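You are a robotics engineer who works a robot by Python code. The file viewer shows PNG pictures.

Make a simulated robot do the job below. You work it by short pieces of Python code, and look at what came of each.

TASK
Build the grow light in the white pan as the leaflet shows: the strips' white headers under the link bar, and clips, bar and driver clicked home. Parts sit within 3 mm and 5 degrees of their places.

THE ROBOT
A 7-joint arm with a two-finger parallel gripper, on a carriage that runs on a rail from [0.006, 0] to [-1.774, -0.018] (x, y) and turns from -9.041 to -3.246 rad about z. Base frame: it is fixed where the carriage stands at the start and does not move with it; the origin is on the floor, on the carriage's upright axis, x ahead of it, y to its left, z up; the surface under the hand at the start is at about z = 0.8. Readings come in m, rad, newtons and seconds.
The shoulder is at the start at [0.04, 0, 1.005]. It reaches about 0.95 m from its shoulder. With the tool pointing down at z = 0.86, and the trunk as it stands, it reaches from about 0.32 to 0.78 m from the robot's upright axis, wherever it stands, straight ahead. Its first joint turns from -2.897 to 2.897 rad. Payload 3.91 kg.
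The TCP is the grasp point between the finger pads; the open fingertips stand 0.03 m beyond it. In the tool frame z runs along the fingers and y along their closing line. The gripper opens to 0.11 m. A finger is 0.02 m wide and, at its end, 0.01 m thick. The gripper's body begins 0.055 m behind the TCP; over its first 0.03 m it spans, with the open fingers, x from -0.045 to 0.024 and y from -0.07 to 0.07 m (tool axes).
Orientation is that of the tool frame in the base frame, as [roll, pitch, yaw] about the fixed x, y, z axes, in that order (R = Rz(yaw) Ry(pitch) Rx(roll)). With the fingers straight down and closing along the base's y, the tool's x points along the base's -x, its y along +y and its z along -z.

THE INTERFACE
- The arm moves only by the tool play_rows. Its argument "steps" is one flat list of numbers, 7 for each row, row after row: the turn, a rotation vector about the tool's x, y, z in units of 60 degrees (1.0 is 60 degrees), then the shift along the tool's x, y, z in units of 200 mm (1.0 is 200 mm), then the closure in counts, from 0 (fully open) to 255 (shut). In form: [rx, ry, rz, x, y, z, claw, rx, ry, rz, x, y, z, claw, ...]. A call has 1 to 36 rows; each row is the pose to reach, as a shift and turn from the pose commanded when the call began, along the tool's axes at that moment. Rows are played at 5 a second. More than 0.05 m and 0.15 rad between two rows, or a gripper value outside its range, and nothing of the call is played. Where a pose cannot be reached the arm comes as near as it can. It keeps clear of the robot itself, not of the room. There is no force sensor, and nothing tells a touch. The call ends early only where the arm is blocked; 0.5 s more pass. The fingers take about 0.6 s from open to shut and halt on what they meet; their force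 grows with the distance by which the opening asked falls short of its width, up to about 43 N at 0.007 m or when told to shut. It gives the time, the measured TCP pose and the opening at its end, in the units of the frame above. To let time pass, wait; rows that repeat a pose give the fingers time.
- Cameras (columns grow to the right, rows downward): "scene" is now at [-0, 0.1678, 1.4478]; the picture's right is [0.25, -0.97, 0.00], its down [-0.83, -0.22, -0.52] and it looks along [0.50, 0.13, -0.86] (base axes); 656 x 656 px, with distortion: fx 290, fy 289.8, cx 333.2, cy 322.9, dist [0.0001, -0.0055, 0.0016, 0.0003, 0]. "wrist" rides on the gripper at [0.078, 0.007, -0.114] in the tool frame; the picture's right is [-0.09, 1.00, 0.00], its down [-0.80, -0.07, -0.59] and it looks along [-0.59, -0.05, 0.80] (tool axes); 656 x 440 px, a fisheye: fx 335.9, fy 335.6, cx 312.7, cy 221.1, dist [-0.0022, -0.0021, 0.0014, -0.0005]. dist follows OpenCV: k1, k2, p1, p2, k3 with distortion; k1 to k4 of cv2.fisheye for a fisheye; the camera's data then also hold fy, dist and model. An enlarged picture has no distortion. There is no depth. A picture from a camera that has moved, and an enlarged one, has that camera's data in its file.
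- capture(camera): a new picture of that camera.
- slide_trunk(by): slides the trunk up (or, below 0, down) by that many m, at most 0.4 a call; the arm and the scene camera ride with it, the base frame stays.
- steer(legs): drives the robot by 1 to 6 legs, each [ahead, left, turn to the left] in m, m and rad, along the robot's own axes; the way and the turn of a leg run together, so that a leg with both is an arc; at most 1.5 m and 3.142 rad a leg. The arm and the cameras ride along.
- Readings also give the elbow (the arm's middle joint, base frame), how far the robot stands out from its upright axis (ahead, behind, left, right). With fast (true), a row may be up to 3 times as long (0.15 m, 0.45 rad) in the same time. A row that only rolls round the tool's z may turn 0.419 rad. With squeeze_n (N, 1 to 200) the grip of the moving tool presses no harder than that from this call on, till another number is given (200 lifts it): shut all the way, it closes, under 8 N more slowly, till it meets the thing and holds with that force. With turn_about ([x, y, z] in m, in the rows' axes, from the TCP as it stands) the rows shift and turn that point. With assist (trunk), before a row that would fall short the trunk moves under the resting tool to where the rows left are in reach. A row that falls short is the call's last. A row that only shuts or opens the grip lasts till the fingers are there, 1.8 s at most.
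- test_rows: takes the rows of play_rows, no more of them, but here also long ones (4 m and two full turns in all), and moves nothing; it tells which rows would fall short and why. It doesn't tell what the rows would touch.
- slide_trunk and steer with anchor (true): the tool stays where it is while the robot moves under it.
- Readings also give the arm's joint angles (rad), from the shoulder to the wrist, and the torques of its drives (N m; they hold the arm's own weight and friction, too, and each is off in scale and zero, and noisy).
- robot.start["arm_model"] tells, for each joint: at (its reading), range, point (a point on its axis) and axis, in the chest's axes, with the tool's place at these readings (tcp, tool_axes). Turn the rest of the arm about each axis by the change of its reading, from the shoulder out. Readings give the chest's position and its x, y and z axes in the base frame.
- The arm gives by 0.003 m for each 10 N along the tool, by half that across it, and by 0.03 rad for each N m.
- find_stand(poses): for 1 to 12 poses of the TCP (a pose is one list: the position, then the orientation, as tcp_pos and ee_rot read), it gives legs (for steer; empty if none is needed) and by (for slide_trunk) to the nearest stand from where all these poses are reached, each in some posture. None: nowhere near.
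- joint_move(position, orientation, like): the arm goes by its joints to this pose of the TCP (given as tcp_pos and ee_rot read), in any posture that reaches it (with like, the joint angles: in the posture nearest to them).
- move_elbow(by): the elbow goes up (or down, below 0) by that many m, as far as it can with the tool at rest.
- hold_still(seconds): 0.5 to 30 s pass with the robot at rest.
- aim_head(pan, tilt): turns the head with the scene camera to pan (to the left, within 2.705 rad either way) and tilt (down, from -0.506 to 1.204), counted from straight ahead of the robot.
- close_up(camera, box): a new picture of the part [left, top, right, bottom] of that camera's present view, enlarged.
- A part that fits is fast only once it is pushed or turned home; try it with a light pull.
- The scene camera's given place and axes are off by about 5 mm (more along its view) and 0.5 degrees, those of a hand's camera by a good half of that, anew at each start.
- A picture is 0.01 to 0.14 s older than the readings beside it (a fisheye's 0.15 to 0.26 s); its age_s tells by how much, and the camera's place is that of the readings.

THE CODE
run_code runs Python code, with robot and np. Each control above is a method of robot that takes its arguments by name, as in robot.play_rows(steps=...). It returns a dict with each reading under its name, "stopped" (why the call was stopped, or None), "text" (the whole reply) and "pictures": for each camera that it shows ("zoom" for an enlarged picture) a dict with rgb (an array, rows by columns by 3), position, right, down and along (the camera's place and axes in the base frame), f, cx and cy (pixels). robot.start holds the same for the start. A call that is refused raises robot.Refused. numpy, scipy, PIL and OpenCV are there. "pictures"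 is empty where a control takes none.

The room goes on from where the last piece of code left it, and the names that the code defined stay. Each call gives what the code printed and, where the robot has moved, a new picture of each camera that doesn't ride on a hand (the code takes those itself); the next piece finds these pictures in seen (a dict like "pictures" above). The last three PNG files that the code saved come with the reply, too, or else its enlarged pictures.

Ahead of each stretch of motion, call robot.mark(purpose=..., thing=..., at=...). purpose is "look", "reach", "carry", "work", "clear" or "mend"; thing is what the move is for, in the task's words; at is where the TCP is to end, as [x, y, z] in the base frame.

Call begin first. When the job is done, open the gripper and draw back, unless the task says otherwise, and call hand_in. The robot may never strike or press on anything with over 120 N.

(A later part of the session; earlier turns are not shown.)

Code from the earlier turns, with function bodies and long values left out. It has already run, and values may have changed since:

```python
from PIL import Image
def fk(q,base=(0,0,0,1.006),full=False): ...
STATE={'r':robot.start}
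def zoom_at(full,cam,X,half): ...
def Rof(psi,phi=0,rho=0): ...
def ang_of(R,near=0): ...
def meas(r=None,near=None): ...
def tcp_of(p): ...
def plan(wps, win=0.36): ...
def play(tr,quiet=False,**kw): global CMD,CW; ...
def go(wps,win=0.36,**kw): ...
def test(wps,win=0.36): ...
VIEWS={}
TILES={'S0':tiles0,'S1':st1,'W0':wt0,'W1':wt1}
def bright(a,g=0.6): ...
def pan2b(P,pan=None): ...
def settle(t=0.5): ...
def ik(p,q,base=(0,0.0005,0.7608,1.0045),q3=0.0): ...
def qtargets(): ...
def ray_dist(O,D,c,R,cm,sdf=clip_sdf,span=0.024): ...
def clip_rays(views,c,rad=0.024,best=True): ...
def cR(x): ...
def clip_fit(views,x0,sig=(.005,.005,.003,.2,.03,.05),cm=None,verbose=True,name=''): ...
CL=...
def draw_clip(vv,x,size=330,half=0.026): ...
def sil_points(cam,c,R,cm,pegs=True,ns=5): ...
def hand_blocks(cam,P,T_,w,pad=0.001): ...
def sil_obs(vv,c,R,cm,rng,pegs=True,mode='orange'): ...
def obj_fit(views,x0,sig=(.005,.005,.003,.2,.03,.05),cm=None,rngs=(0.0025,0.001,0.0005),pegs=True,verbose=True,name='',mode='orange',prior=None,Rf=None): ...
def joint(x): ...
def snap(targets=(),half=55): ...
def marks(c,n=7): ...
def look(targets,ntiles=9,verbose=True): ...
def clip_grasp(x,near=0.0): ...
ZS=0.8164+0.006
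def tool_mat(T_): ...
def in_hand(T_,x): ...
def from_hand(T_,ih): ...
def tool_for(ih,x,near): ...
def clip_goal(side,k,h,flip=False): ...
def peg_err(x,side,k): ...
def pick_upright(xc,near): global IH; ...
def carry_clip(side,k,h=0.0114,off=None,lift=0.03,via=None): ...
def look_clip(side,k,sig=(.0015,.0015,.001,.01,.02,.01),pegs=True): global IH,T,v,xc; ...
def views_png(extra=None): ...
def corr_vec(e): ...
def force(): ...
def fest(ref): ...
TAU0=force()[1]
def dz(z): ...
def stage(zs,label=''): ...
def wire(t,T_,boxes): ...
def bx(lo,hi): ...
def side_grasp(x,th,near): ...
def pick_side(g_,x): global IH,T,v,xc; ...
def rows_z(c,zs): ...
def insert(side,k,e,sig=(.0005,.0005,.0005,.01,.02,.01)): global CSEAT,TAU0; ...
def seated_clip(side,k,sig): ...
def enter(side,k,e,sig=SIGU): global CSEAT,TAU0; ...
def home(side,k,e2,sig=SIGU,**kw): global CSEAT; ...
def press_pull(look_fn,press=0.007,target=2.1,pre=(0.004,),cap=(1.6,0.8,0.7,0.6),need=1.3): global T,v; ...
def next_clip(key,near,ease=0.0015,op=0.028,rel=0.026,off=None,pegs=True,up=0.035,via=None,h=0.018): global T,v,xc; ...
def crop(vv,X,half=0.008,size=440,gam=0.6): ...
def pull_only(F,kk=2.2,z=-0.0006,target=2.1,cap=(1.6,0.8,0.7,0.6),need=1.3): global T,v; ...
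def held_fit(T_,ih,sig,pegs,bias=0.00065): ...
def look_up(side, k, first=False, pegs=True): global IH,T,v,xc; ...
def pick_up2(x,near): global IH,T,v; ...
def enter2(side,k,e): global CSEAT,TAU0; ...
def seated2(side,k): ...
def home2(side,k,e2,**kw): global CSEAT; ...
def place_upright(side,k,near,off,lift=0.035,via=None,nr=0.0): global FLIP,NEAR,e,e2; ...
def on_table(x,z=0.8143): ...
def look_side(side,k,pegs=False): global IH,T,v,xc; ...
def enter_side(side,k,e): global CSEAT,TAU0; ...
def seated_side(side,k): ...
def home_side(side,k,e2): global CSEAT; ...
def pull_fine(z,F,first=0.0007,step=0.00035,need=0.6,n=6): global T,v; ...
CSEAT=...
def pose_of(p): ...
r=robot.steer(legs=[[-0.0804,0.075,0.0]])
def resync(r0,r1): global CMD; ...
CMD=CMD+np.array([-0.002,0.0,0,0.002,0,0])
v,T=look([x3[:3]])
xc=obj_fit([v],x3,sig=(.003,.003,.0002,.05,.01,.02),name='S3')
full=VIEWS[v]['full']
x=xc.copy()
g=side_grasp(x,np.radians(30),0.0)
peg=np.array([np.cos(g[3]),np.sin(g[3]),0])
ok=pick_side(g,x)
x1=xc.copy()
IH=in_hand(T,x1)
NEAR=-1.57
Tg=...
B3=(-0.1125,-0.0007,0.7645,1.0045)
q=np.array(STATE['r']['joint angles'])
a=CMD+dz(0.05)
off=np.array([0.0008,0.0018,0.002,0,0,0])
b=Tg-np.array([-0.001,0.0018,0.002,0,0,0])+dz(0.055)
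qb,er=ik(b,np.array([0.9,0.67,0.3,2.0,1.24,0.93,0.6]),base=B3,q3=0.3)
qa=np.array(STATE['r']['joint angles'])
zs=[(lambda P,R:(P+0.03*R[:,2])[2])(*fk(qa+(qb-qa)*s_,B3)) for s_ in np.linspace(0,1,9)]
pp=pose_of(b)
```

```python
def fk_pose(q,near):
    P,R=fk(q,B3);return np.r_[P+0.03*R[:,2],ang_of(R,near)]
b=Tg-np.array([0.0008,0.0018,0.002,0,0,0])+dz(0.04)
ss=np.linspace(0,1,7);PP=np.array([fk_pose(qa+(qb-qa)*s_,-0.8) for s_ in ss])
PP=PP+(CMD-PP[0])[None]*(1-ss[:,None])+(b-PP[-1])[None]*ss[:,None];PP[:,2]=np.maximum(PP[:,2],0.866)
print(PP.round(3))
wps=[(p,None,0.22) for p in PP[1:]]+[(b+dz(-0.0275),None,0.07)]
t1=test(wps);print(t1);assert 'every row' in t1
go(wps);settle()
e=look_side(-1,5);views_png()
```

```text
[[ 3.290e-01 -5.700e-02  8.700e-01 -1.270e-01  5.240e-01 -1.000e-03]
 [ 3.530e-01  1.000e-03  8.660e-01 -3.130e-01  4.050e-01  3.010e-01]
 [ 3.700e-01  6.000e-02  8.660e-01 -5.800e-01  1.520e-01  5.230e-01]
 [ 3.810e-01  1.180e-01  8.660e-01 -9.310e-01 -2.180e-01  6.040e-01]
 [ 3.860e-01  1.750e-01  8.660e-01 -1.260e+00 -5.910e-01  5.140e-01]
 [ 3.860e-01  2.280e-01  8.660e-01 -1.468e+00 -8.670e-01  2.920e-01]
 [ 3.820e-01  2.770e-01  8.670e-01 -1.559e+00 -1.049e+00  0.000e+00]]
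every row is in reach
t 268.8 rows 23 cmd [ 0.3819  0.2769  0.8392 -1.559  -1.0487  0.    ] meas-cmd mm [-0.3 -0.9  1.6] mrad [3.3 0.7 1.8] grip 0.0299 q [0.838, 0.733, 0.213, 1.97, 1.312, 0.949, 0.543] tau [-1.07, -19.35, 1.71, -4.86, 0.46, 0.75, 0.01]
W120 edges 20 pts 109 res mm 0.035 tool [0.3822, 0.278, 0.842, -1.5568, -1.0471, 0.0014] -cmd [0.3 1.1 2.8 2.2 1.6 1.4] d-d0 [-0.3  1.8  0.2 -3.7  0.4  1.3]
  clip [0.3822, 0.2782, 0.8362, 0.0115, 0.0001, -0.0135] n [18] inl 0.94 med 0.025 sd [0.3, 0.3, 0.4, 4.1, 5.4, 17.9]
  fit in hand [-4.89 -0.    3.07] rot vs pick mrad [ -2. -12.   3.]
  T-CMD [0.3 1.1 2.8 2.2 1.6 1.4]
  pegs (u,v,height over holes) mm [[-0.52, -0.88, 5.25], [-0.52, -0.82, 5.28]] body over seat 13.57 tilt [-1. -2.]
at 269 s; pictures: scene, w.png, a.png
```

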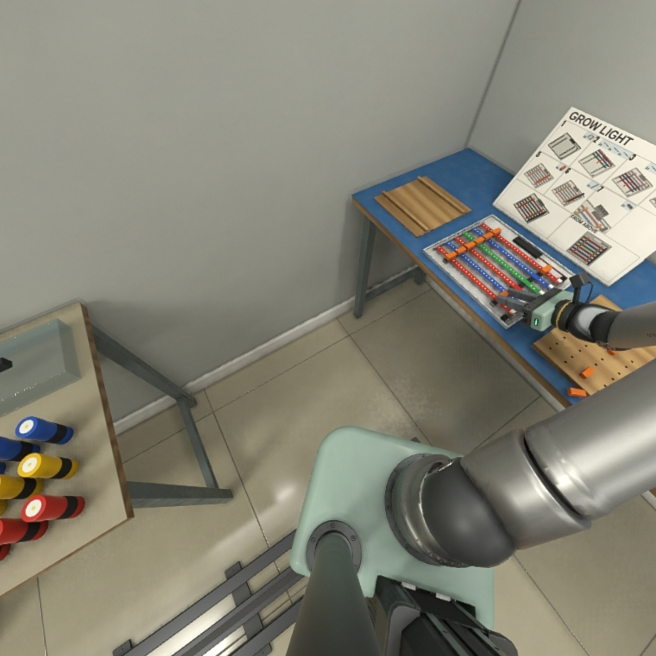

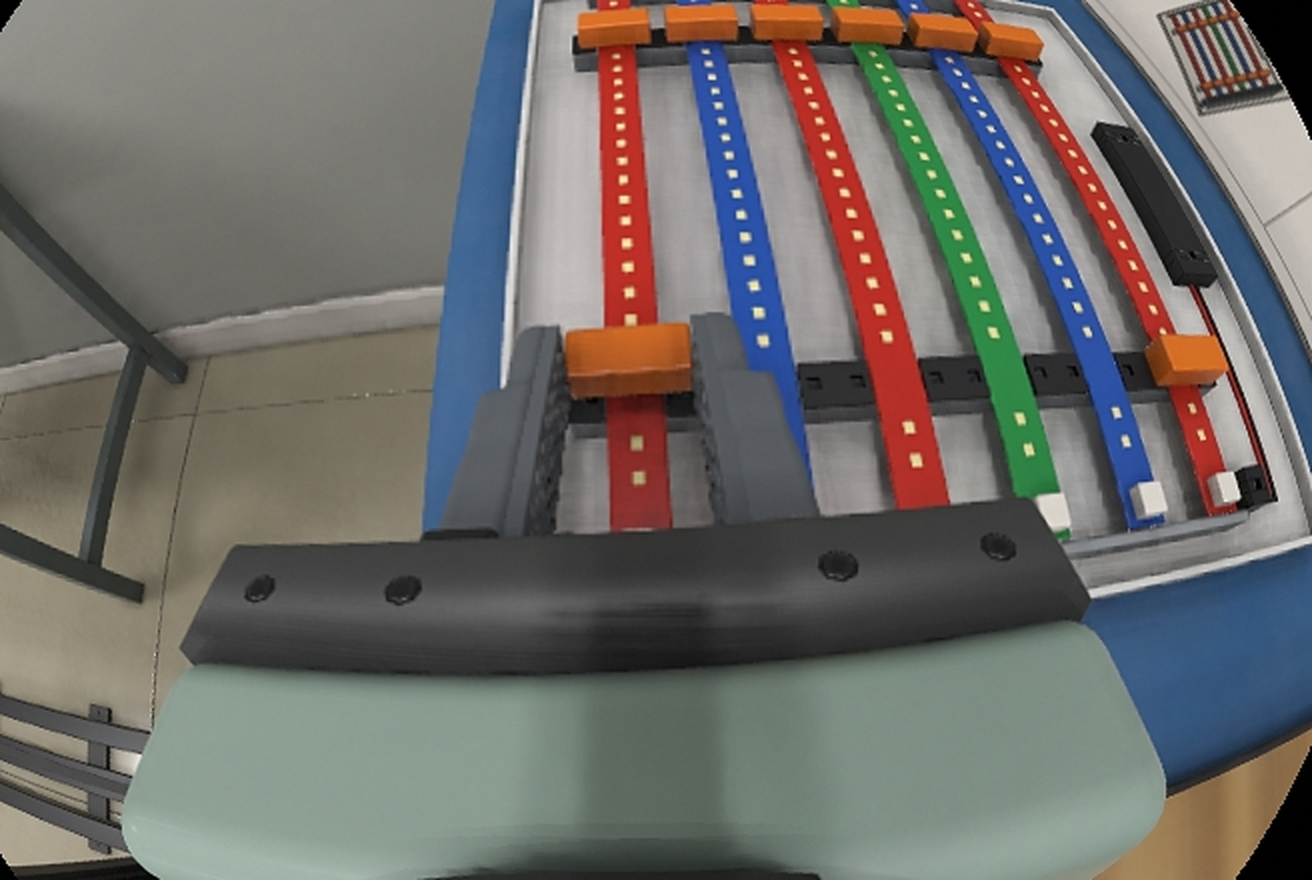

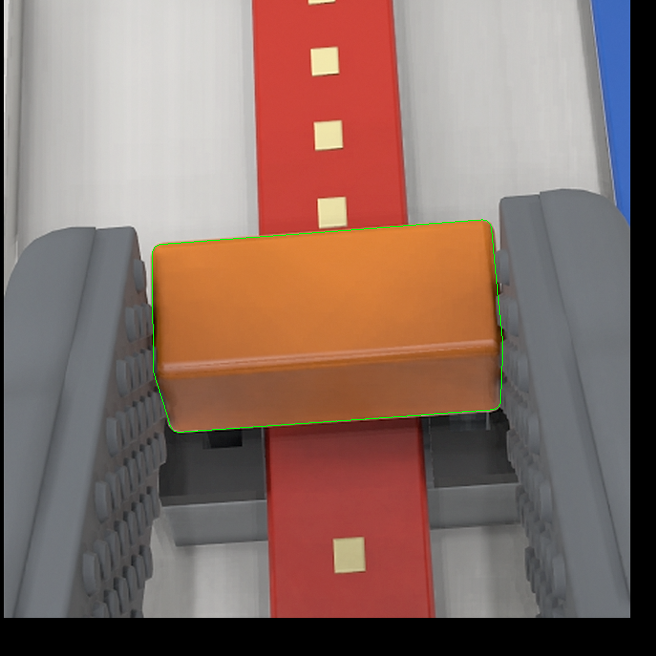

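```python
full=VIEWS[v]['full'];VR5=v
for X in [(0.617,0.338,0.813),(0.617,0.408,0.813),pan2b([0.1185,-0.135,0.818])]: TILES[v].append(zoom_at(full,'wrist',np.array(X),50))
e2,F=enter_side(-1,5,e);views_png()
```

```text
W121 edges 20 pts 110 res mm 0.032 tool [0.3835, 0.2787, 0.8348, -1.5553, -1.0476, 0.0003] -cmd [1.1 1.  2.6 5.3 1.1 0.3] d-d0 [-0.9  0.4  0.6 -4.3 -1.9 -0.5]
  clip [0.3835, 0.2788, 0.8292, 0.0128, 0.0013, -0.0126] n [18] inl 1.00 med 0.020 sd [0.3, 0.3, 0.4, 4.1, 5.4, 17.8]
  fit in hand [-4.77 -0.    2.85] rot vs pick mrad [ -2. -12.   3.]
  T-CMD [1.1 1.  2.6 5.3 1.1 0.3]
  pegs (u,v,height over holes) mm [[0.83, -0.29, -1.72], [0.83, -0.19, -1.71]] body over seat 6.58 tilt [-0. -1.]
  force [ 1.1 -0.2 -0.4]
at 271 s; pictures: scene, w.png, a.png
```

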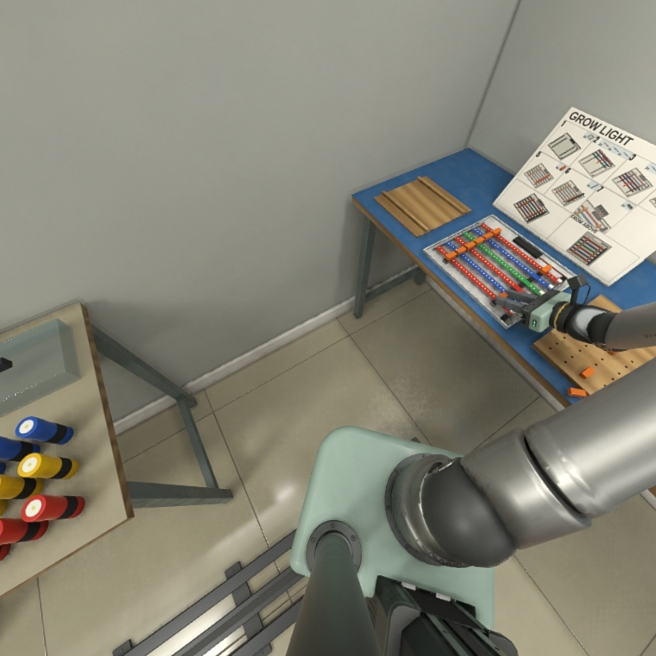

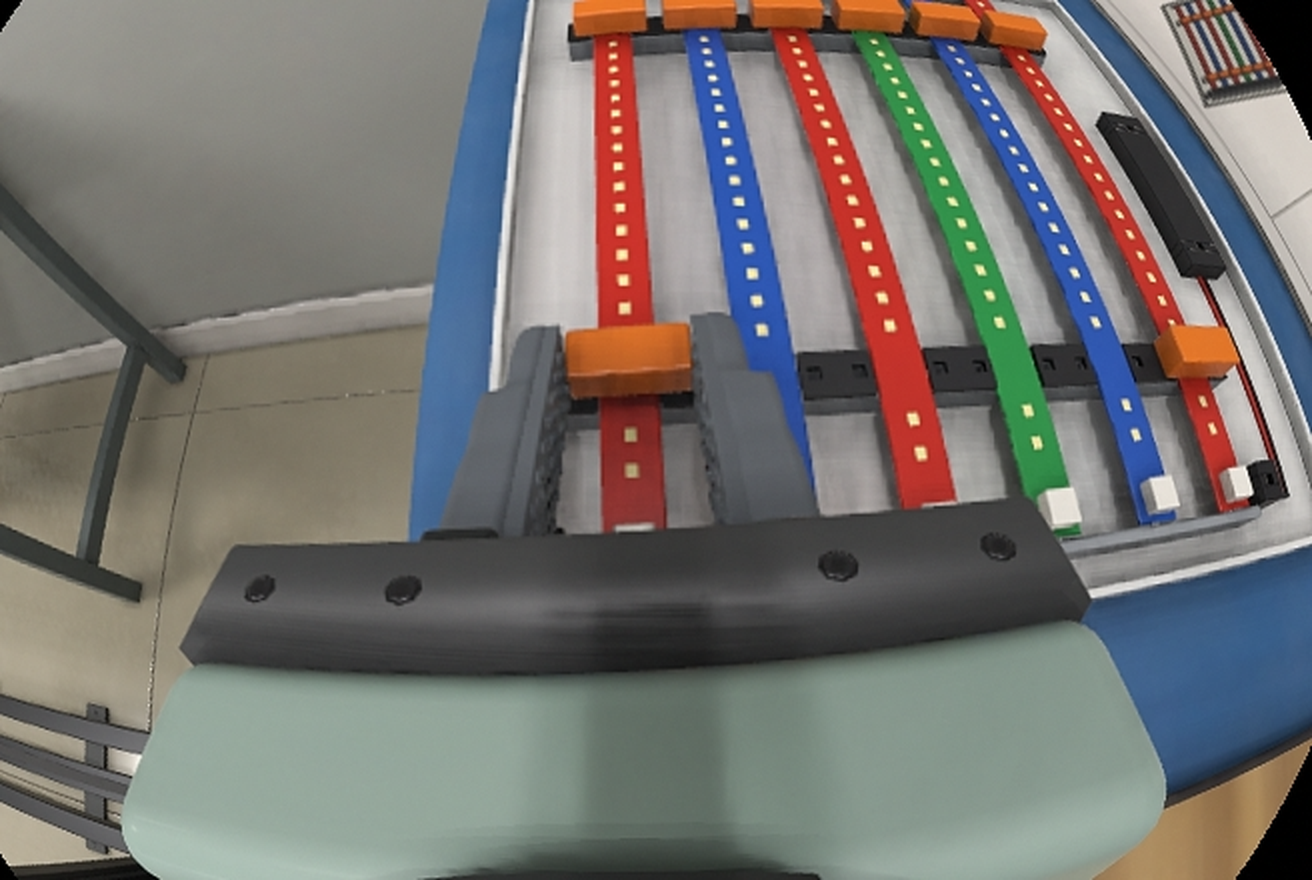

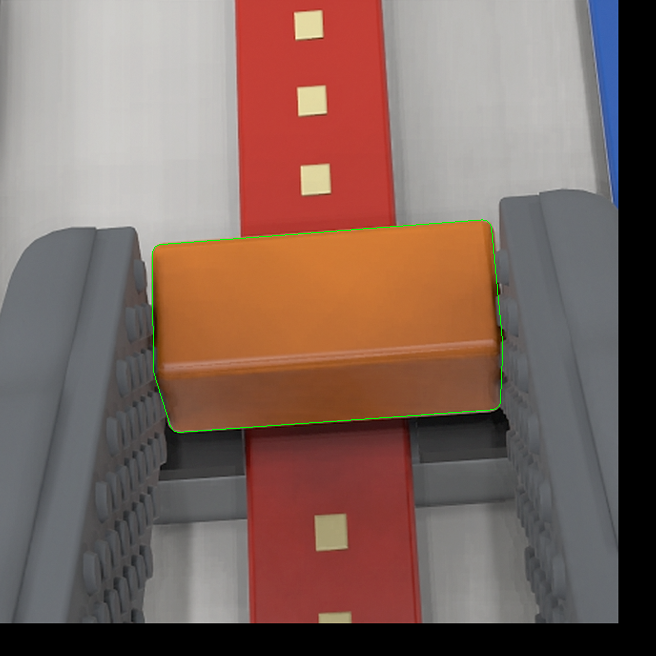

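```python
def press_pull2(look_fn,press=0.006,z=-0.0001,pre=(0.003,),target=1.3,need=0.6,cap=0.9,n=3):
    global v,T
    play(rows_z(CSEAT,tuple(pre)+(0.0,-press/2,-press,-press)),quiet=True);Fp=fest(TAU0);kk=max(-Fp[2]/(press*1000),2.2)
    play(rows_z(CSEAT,(-press/2,-0.0013,z)),quiet=True);F1=fest(TAU0);settle();F=(F1+fest(TAU0))/2
    e_=look_fn();z_ref=T[2];print('  press',Fp,'k %.1f N/mm'%kk,'eased',F)
    if e_ is False: return 'not seated'
    if F[2]>1.0: return True
    for it in range(n):
        z+=float(np.clip((target-F[2])/kk,0.35,cap))/1000
        play(rows_z(CSEAT,(z,)),quiet=True);F1=fest(TAU0);settle();F=(F1+fest(TAU0))/2
        v,T=look([CMD[:3]],ntiles=5,verbose=False);rise=(T[2]-z_ref)*1000
        print('  pull cmd %.1f'%(z*1000),'force',F.round(1),'rise %.2f'%rise,'xy',(T[:2]*1000).round(2))
        if rise>0.4: return False
        if F[2]>need: return True
d,hh=corr_vec(e2);d[3]=0
CSEAT=CMD+d*0.8+dz(-(xc[2]-ZS))
res=press_pull2(lambda:seated_side(-1,5),z=-0.0003);print(res);views_png()
```

```text
W122 edges 20 pts 110 res mm 0.033 tool [0.3826, 0.279, 0.828, -1.5554, -1.0447, 0.0026] -cmd [0.8 1.1 2.6 5.2 4.  2.6] d-d0 [ 0.8  1.5 -0.1 -3.9  0.4 -1. ]
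  clip [0.3826, 0.2791, 0.8223, 0.013, -0.0012, -0.0084] n [18] inl 1.00 med 0.028 sd [0.3, 0.3, 0.4, 4.2, 5.4, 17.6]
  fit in hand [-4.79 -0.    2.94] rot vs pick mrad [-1. -4.  3.]
  T-CMD [0.8 1.1 2.6 5.2 4.  2.6]
  pegs (u,v,height over holes) mm [[-0.08, -0.09, -8.48], [-0.08, -0.0, -8.42]] body over seat -0.15 tilt [-3. -4.]
  press [  1.4   2.2 -14.9] k 2.5 N/mm eased [ 2.2   4.25 -0.35]
  pull cmd 0.4 force [1.2 3.8 2.2] rise -0.01 xy [382.57 278.97]
True
at 274 s; pictures: scene, w.png, a.png
```

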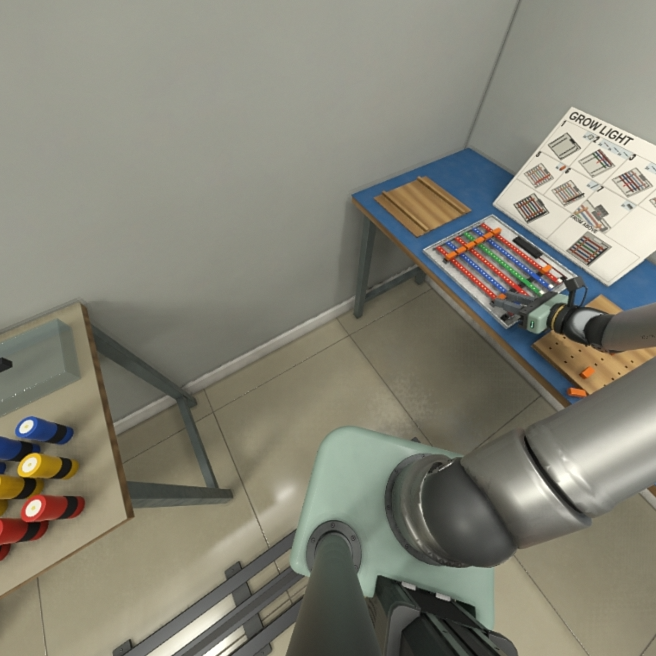

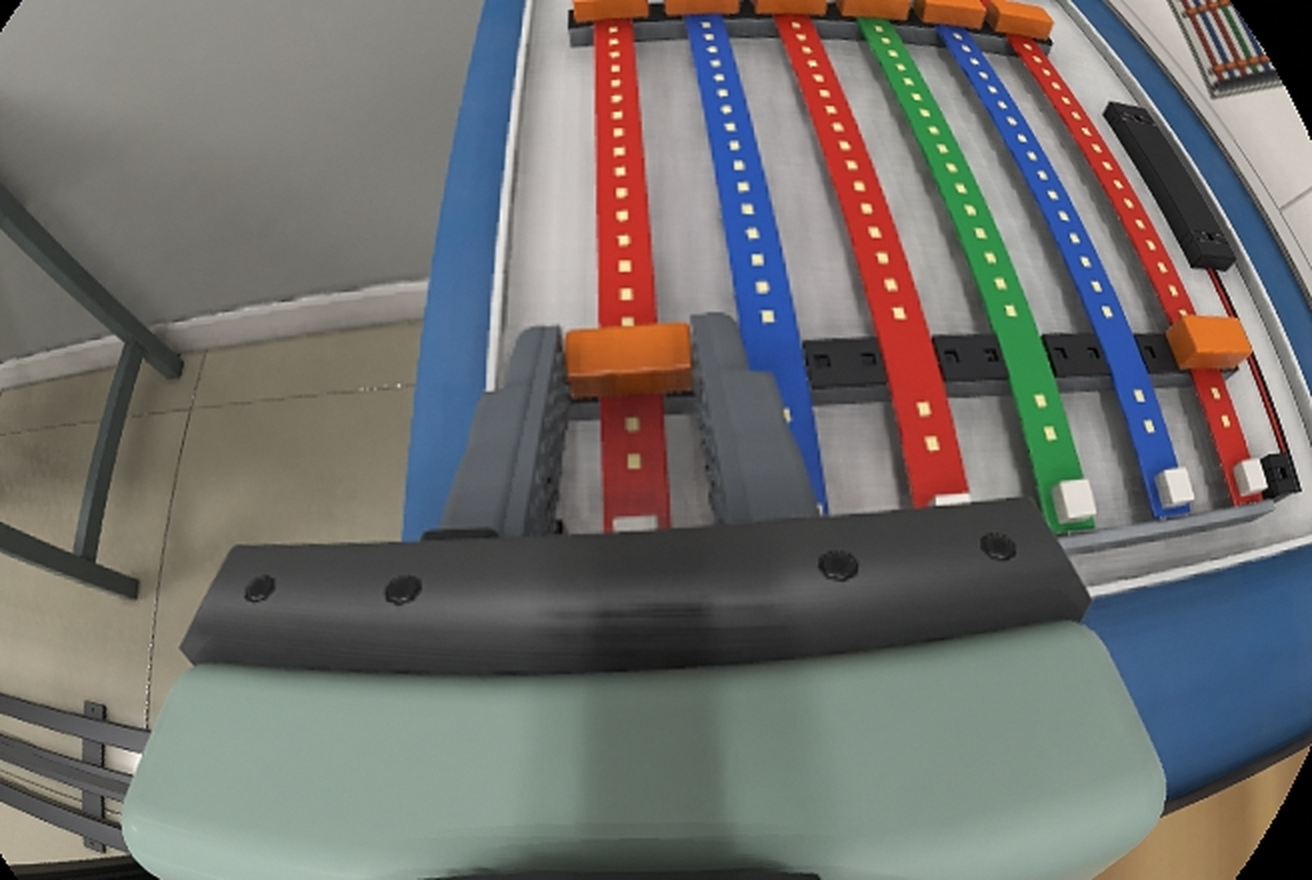

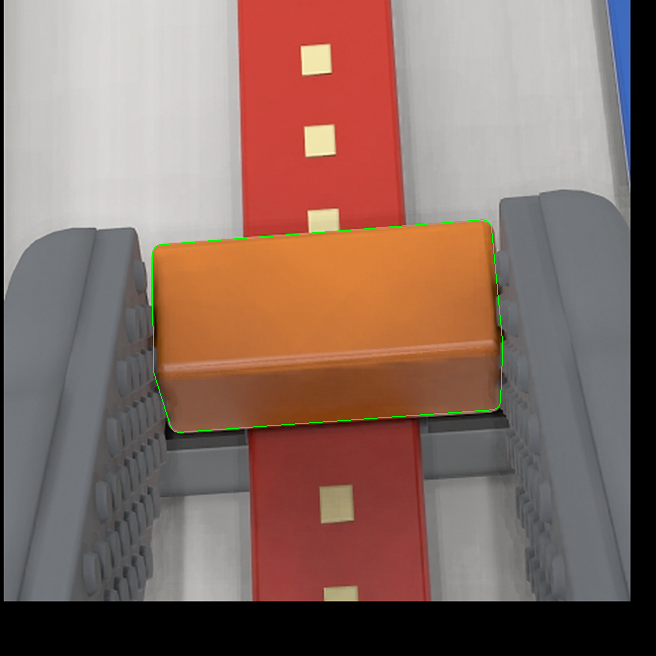

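```python
def home2(side,k,e2,**kw):
    global CSEAT
    d,hh=corr_vec(e2);d[3]=0
    CSEAT=CMD+d*0.6+dz(-(xc[2]-ZS))
    return press_pull2(lambda:seated2(side,k),press=0.007,z=-0.0002,**kw)
CL['C']=np.array([0.3386,0.0140,0.8143,-0.75,0,0])
next_clip('C',-0.75,ease=0.0007,op=0.021,rel=0.042,off=np.array([0.0005+0.0018,0.001-0.0017,0.001,0,0,0]),up=0.04)
```

```text
W124 edges 0 pts 15 res mm 0.014 tool [0.3379, 0.0188, 0.8294, -0.7461, 0.0007, 0.001] -cmd [ 1.6  4.1 -0.3  3.9  0.7  1. ] d-d0 [-0.5 -0.6 -0.3 -1.8  0.7  0.3]
C [0.3389, 0.0139, 0.8144, -0.7507, 0.0014, 0.0131] n [29] inl 1.00 med 0.033 sd [0.1, 0.1, 0.3, 2.7, 9.3, 5.3]
T-CMD [ 1.6  4.1 -0.3  3.9  0.7  1. ]
at 279 s; pictures: scene, w.png, a.png
```

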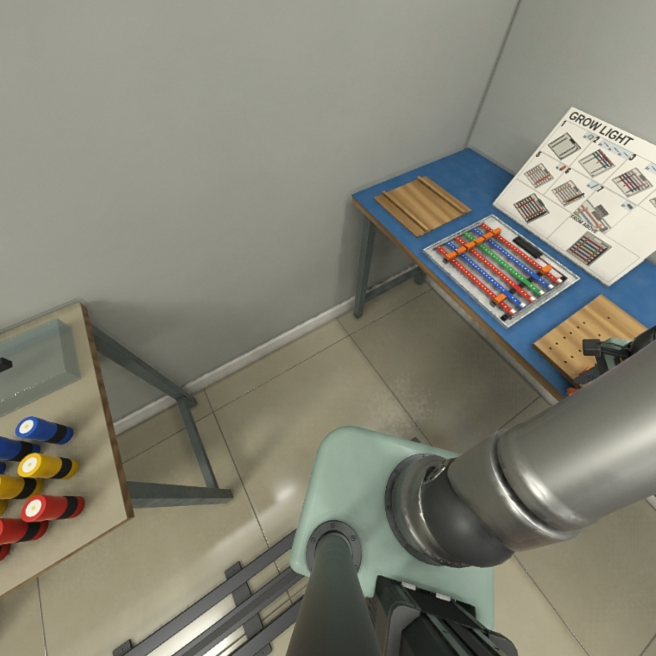

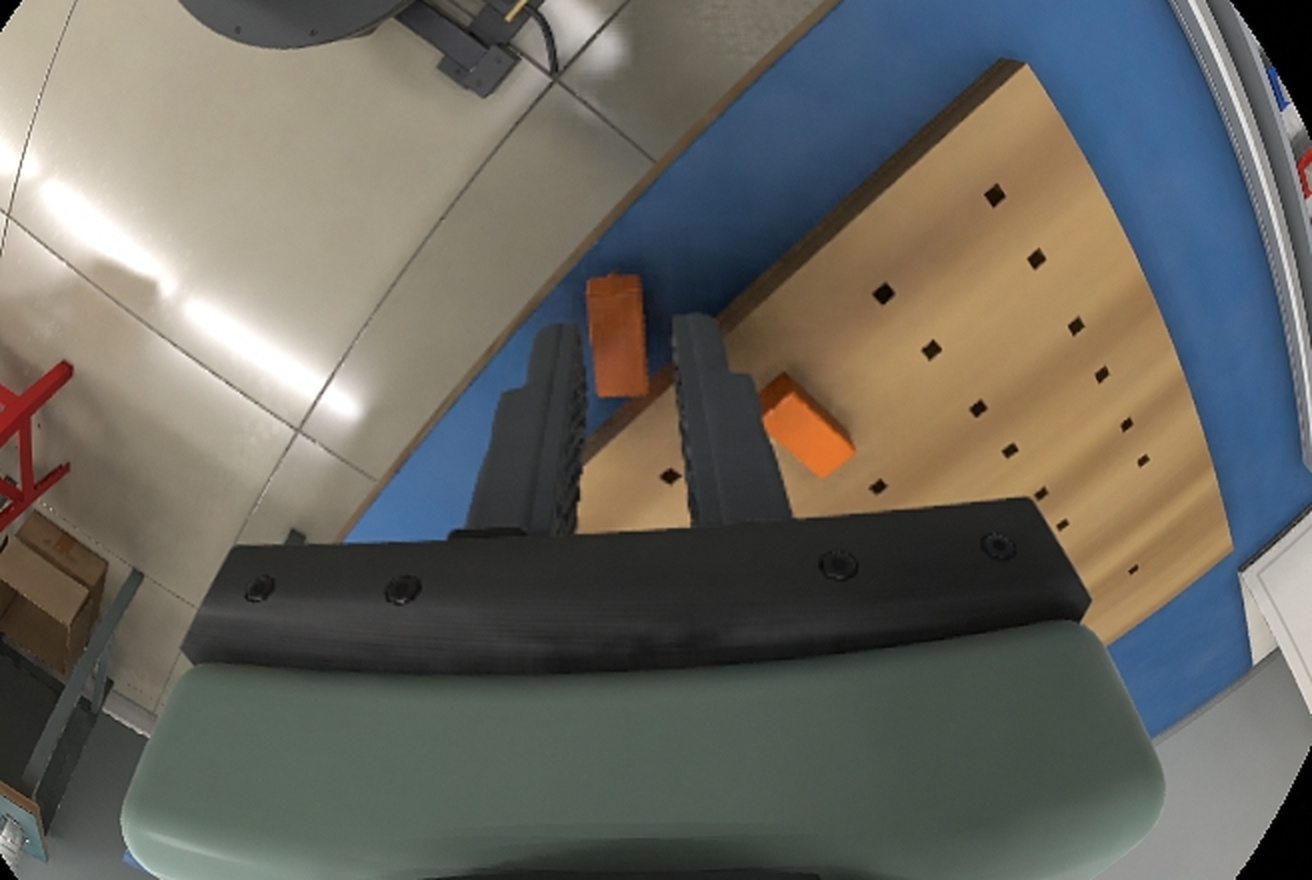

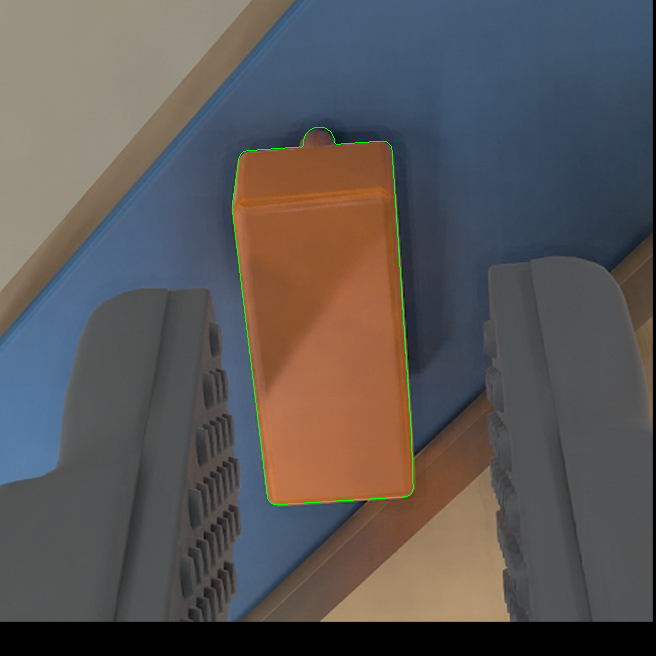

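```python
SHIFT=0.0
def pick_up2(x,near):
    global IH,v,T
    g_=clip_grasp(x,near);g_[2]-=0.0002;g_[:2]+=SHIFT*np.array([np.cos(g_[3]),np.sin(g_[3])]);d=g_-T;d[3:]*=0.6
    m_=CMD+d;m_[2]=CMD[2]+d[2]*0.35
    tr=list(plan([(m_,None,0.06),(CMD+d,None,0.06)],0.2));tr.append(np.r_[tr[-1][:6],0.0])
    r=play(tr,squeeze_n=200,quiet=True);print('grip',r['grip_width'])
    v,T=look([x[:3]]);xx=x.copy();xx[3]=T[3];xx[4:]=0
    ih=in_hand(T,xx)[0];ih[1]=0;IH=(ih,Rof(0).T);print('  in hand at pick',(ih*1000).round(2))
    return 0.011<r['grip_width']<0.015
SHIFT=-0.0025
xc=on_table(xc)
res=place_upright(-1,1,-0.75,(0.0,1.5,2.0),lift=0.04);print(res);SHIFT=0.0
```

```text
grip 0.013
W125 edges 0 pts 13 res mm 0.019 tool [0.3364, 0.014, 0.8151, -0.7544, -0.0004, 0.0012] -cmd [ 0.9  2.4  2.3 -1.6 -0.   1.8] d-d0 [-0.8 -0.3  0.1 -0.3 -0.8 -1.8]
  in hand at pick [-1.87  0.    0.75]
W126 edges 7 pts 69 res mm 0.020 tool [0.5332, 0.2825, 0.8335, 0.0098, 0.0049, 0.0015] -cmd [ 0.4  3.1  0.5 -2.2  4.9  1.5] d-d0 [ 1.  -1.7 -1.7  2.1 -1.3  0.4]
  clip [0.5348, 0.2828, 0.8341, 0.0077, -0.0049, 0.0023] n [11] inl 0.91 med 0.073 sd [0.2, 0.1, 0.4, 5.8, 5.0, 4.9]
  in hand mm [-2.    0.24  0.22] along-ray diff -0.69 T-CMD [ 0.4  3.1  0.5 -2.2  4.9  1.5]
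  pegs (u,v,height over holes) mm [[0.6, 1.83, 2.51], [0.6, 1.78, 2.63]] body over seat 10.87 tilt [-5.  2.]
W127 edges 12 pts 101 res mm 0.027 tool [0.5321, 0.281, 0.8298, 0.0098, 0.0026, 0.0015] -cmd [-0.1  3.4  1.4 -3.6  2.6  1.5] d-d0 [ 0.1 -1.  -0.5 -0.1 -0.4  1.4]
  clip [0.5337, 0.2813, 0.8303, 0.0094, -0.0021, 0.0016] n [11] inl 0.91 med 0.078 sd [0.3, 0.1, 0.4, 5.8, 5.0, 4.9]
  in hand mm [-1.94  0.3   0.23] along-ray diff -0.14 T-CMD [-0.1  3.4  1.4 -3.6  2.6  1.5]
  pegs (u,v,height over holes) mm [[-0.59, 0.42, -1.12], [-0.59, 0.36, -1.05]] body over seat 7.22 tilt [-3.  1.]
  force [ 0.35  0.2  -0.25]
W128 edges 11 pts 85 res mm 0.025 tool [0.533, 0.2805, 0.8223, 0.0092, 0.003, 0.0017] -cmd [ 0.4  3.1  1.3 -4.2  3.   1.7] d-d0 [ 0.3 -0.9 -0.1  0.2 -0.2  1.3]
  clip [0.5347, 0.2806, 0.8227, 0.0079, -0.0029, 0.0034] n [11] inl 0.82 med 0.061 sd [0.2, 0.1, 0.4, 5.7, 5.0, 4.9]
  in hand mm [-2.04  0.1   0.17] along-ray diff 0.01 T-CMD [ 0.4  3.1  1.3 -4.2  3.   1.7]
  pegs (u,v,height over holes) mm [[0.38, -0.28, -8.57], [0.38, -0.35, -8.49]] body over seat -0.23 tilt [-3.  2.]
  press [  1.9  -1.8 -11. ] k 2.2 N/mm eased [ 2.05 -0.85  0.  ]
  pull cmd 0.4 force [ 0.6 -0.4  2. ] rise -0.02 xy [533.01 280.51]
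True
at 288 s; pictures: scene, w.png, a.png
```

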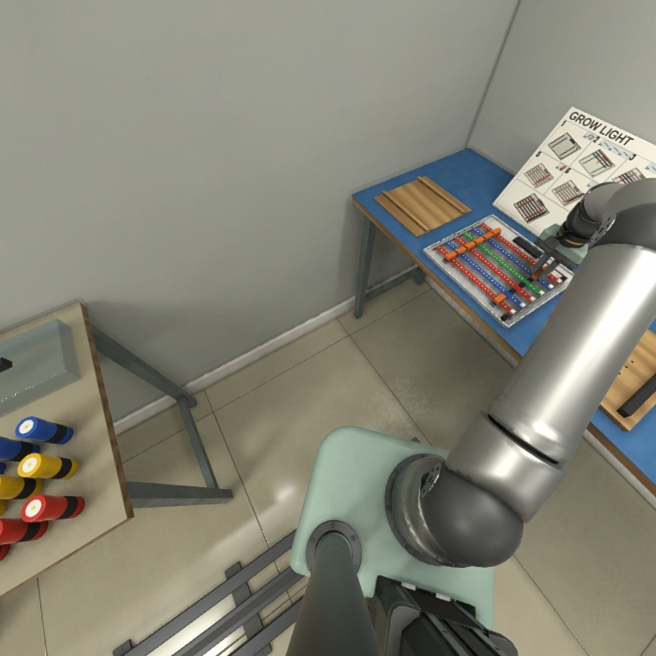

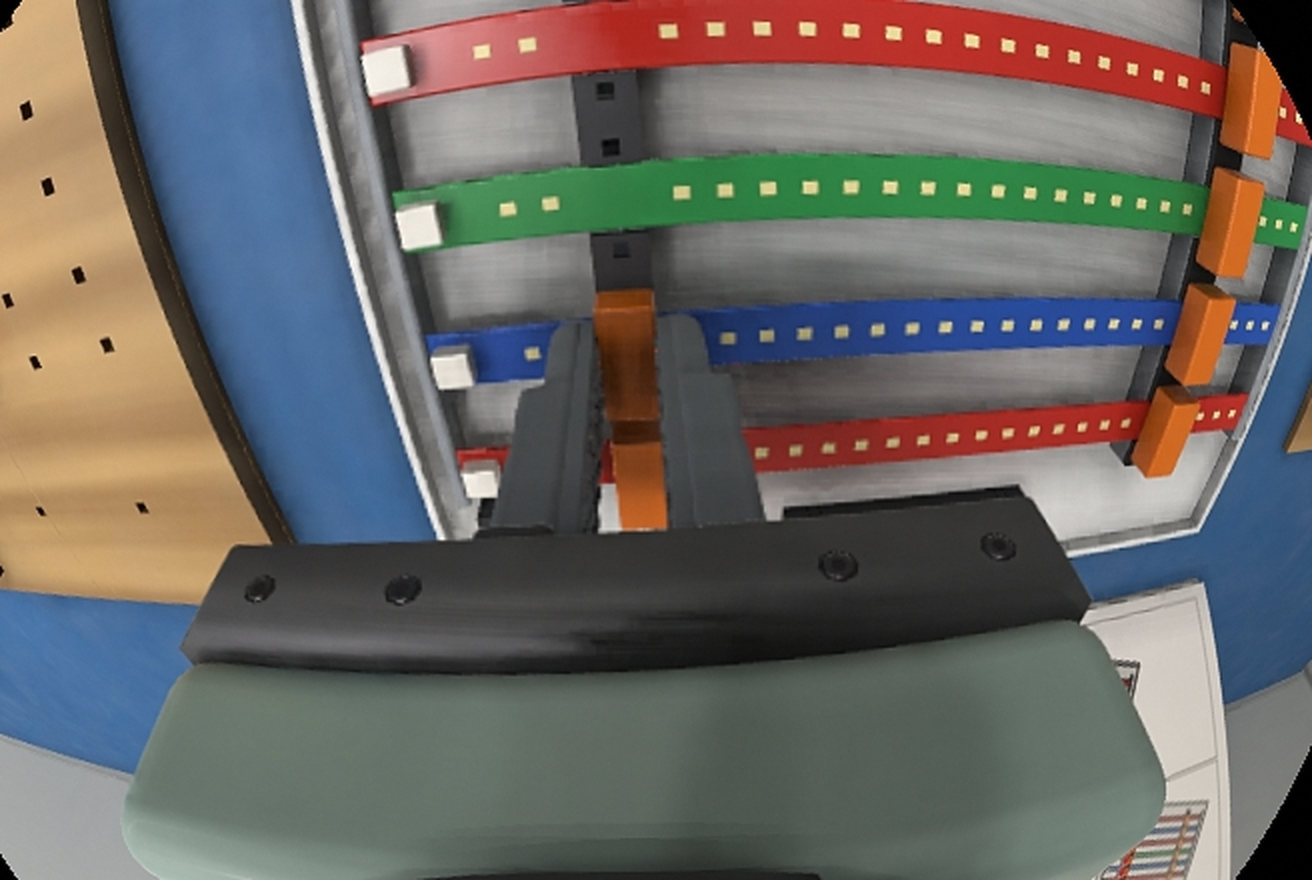

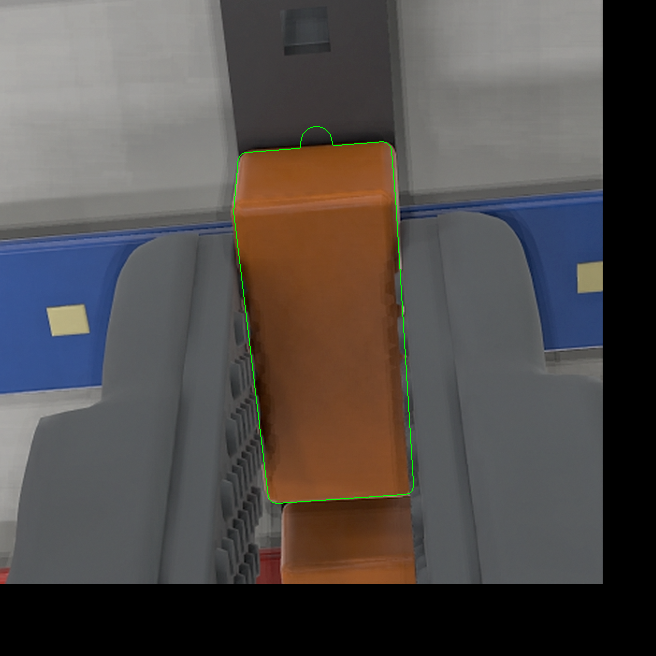

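```python
next_clip('I',0.0,ease=0.0007,op=0.026,off=np.array([0.0005,0.0028,0.001,0,0,0]),pegs=False)
```

```text
W130 edges 5 pts 22 res mm 0.026 tool [0.5043, 0.0322, 0.8378, 0.0098, 0.0019, -0.0032] -cmd [ 0.   2.5  2.4  0.1  1.9 -3.2] d-d0 [ 0.3 -0.4 -0.4 -1.3 -1.6 -0.4]
I [0.5048, 0.0325, 0.8203, 0.0067, 0.0094, -0.0232] n [29] inl 1.00 med 0.056 sd [0.1, 0.0, 0.2, 3.6, 9.5, 8.4]
T-CMD [ 0.   2.5  2.4  0.1  1.9 -3.2]
at 292 s; pictures: scene, w.png, a.png
```

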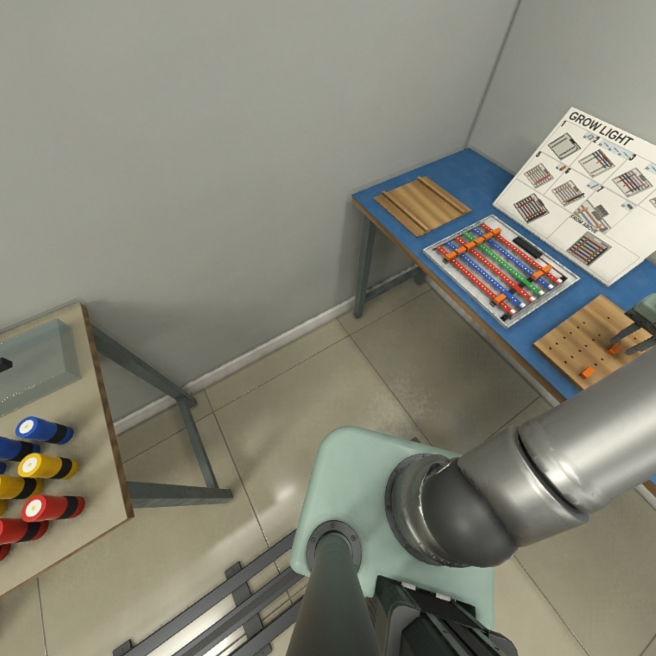

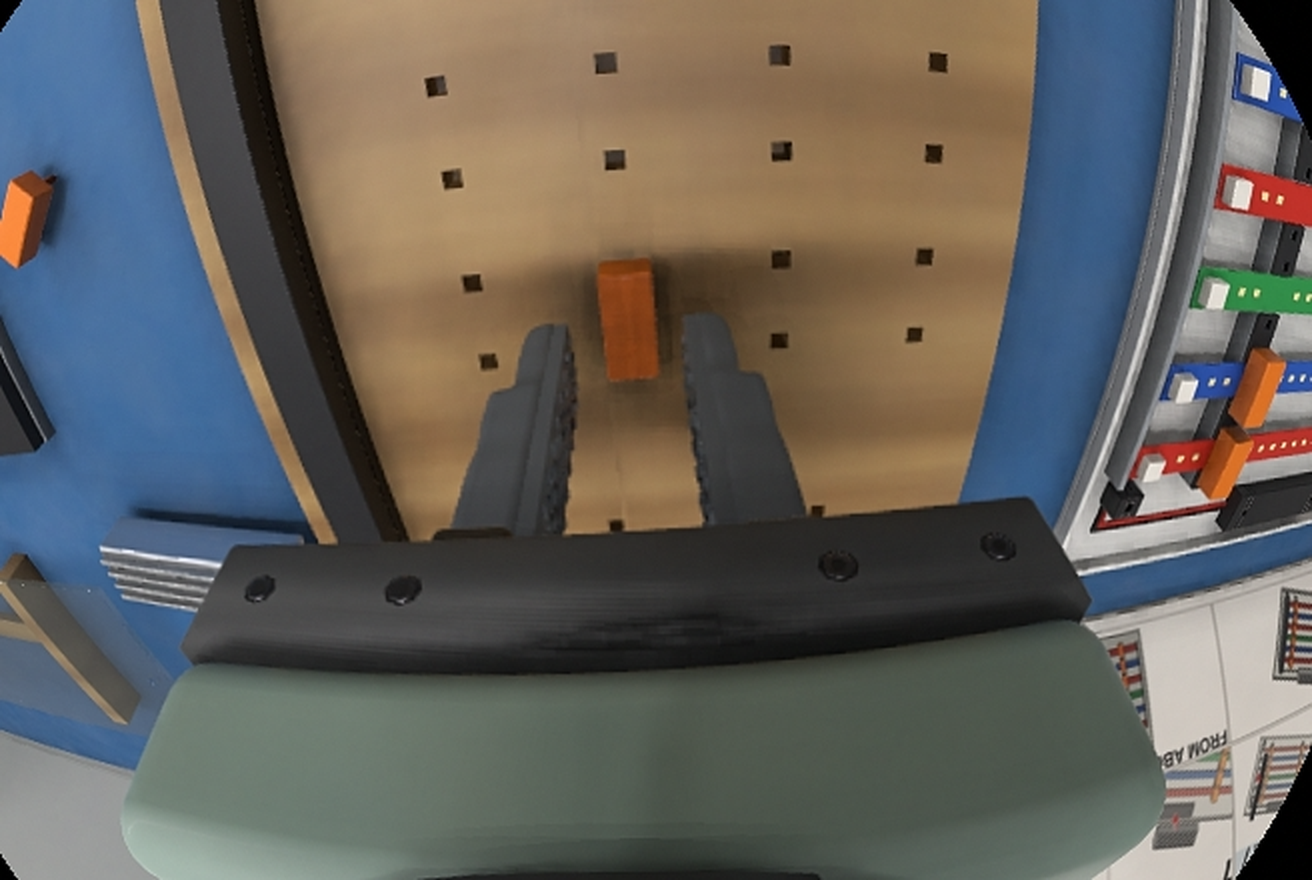

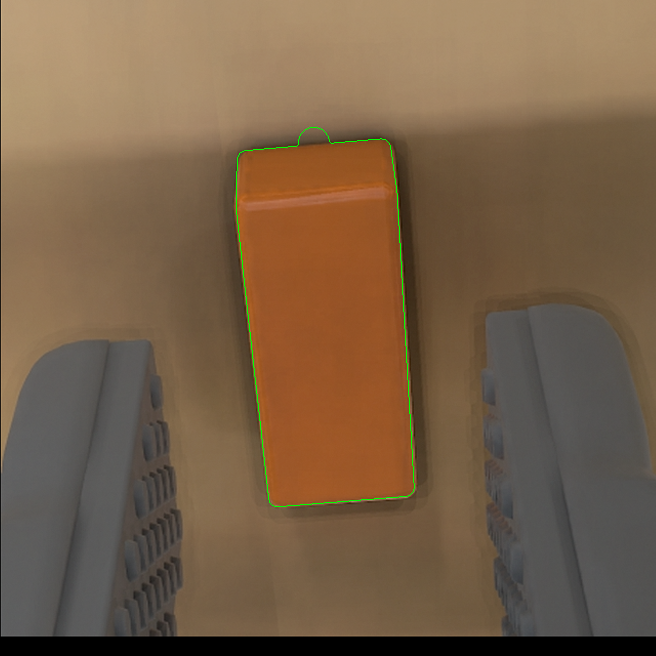

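```python
full=VIEWS[v]['full'];VI=v
for X in [(0.59,-0.19,0.82),CL['G'][:3],(0.45,-0.068,0.825),(0.55,-0.068,0.825)]: TILES[v].append(zoom_at(full,'wrist',np.array(X),55))
Image.fromarray(bright(TILES[v][-4]['rgb'],0.7)).save('b.png')
print(CL['G'].round(4));xg=obj_fit([v],CL['G'],sig=(.005,.005,.0003,.1,.01,.02),name='G')
res=place_upright(-1,2,0.0,(0.0,3.0,1.3),lift=0.042);print(res)
```

```text
[ 0.4406 -0.1697  0.8142 -0.8008  0.0084  0.0126]
G [0.4406, -0.1699, 0.8141, -0.8174, 0.0107, -0.0067] n [35] inl 1.00 med 0.045 sd [0.1, 0.3, 0.3, 7.6, 7.6, 11.7]
grip 0.0125
W131 edges 0 pts 12 res mm 0.014 tool [0.5044, 0.0333, 0.8182, 0.0104, 0.0002, -0.0026] -cmd [-0.4  3.3  2.1  2.5  1.3 -4.5] d-d0 [ 0.3 -1.   0.5 -1.  -0.7 -0.1]
  in hand at pick [-0.44  0.   -2.08]
W132 edges 13 pts 90 res mm 0.033 tool [0.4967, 0.279, 0.8322, 0.0106, 0.0014, -0.0021] -cmd [ 0.4  1.6  1.4 -1.4  1.4 -2.1] d-d0 [-0.4 -0.5 -0.1 -0.  -0.8  0.9]
  clip [0.4969, 0.2791, 0.8348, 0.01, -0.0006, -0.0018] n [13] inl 1.00 med 0.045 sd [0.2, 0.1, 0.4, 5.7, 4.9, 4.7]
  in hand mm [-0.5   0.03 -2.04] along-ray diff 0.09 T-CMD [ 0.4  1.6  1.4 -1.4  1.4 -2.1]
  pegs (u,v,height over holes) mm [[0.46, -1.41, 3.54], [0.46, -1.45, 3.57]] body over seat 11.86 tilt [-1. -2.]
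W133 edges 13 pts 87 res mm 0.034 tool [0.4958, 0.28, 0.827, 0.0105, 0.0015, -0.0021] -cmd [-0.   1.1  1.7 -2.4  1.5 -2.1] d-d0 [-0.6  0.  -0.5 -1.7 -0.5  0.7]
  clip [0.496, 0.2801, 0.8294, 0.0101, -0.0005, -0.0019] n [13] inl 1.00 med 0.050 sd [0.2, 0.1, 0.4, 5.7, 4.9, 4.7]
  in hand mm [-0.49  0.02 -2.  ] along-ray diff 0.22 T-CMD [-0.   1.1  1.7 -2.4  1.5 -2.1]
  pegs (u,v,height over holes) mm [[-0.44, -0.44, -1.67], [-0.44, -0.48, -1.64]] body over seat 6.64 tilt [-1. -2.]
  force [-0.05 -0.2  -0.35]
W134 edges 13 pts 92 res mm 0.044 tool [0.4963, 0.2803, 0.8206, 0.0104, 0.0001, -0.0039] -cmd [ 0.2  1.2  2.1 -2.5  0.1 -3.9] d-d0 [-0.3 -1.  -0.5  0.7  0.   2.3]
  clip [0.4966, 0.2804, 0.823, 0.0097, 0.0008, -0.0032] n [13] inl 1.00 med 0.060 sd [0.2, 0.1, 0.4, 5.7, 4.9, 4.7]
  in hand mm [-0.53  0.03 -1.99] along-ray diff 0.19 T-CMD [ 0.2  1.2  2.1 -2.5  0.1 -3.9]
  pegs (u,v,height over holes) mm [[0.09, -0.13, -8.09], [0.09, -0.17, -8.09]] body over seat 0.21 tilt [-0. -4.]
  press [ -0.1   1.5 -11.5] k 2.2 N/mm eased [ 1.8   2.15 -2.15]
  pull cmd 0.7 force [ 1.8  2.  -0.2] rise -0.03 xy [496.3  280.35]
  pull cmd 1.4 force [3.  3.4 1.4] rise -0.03 xy [496.31 280.36]
True
at 301 s; pictures: scene, b.png, w.png, a.png
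```

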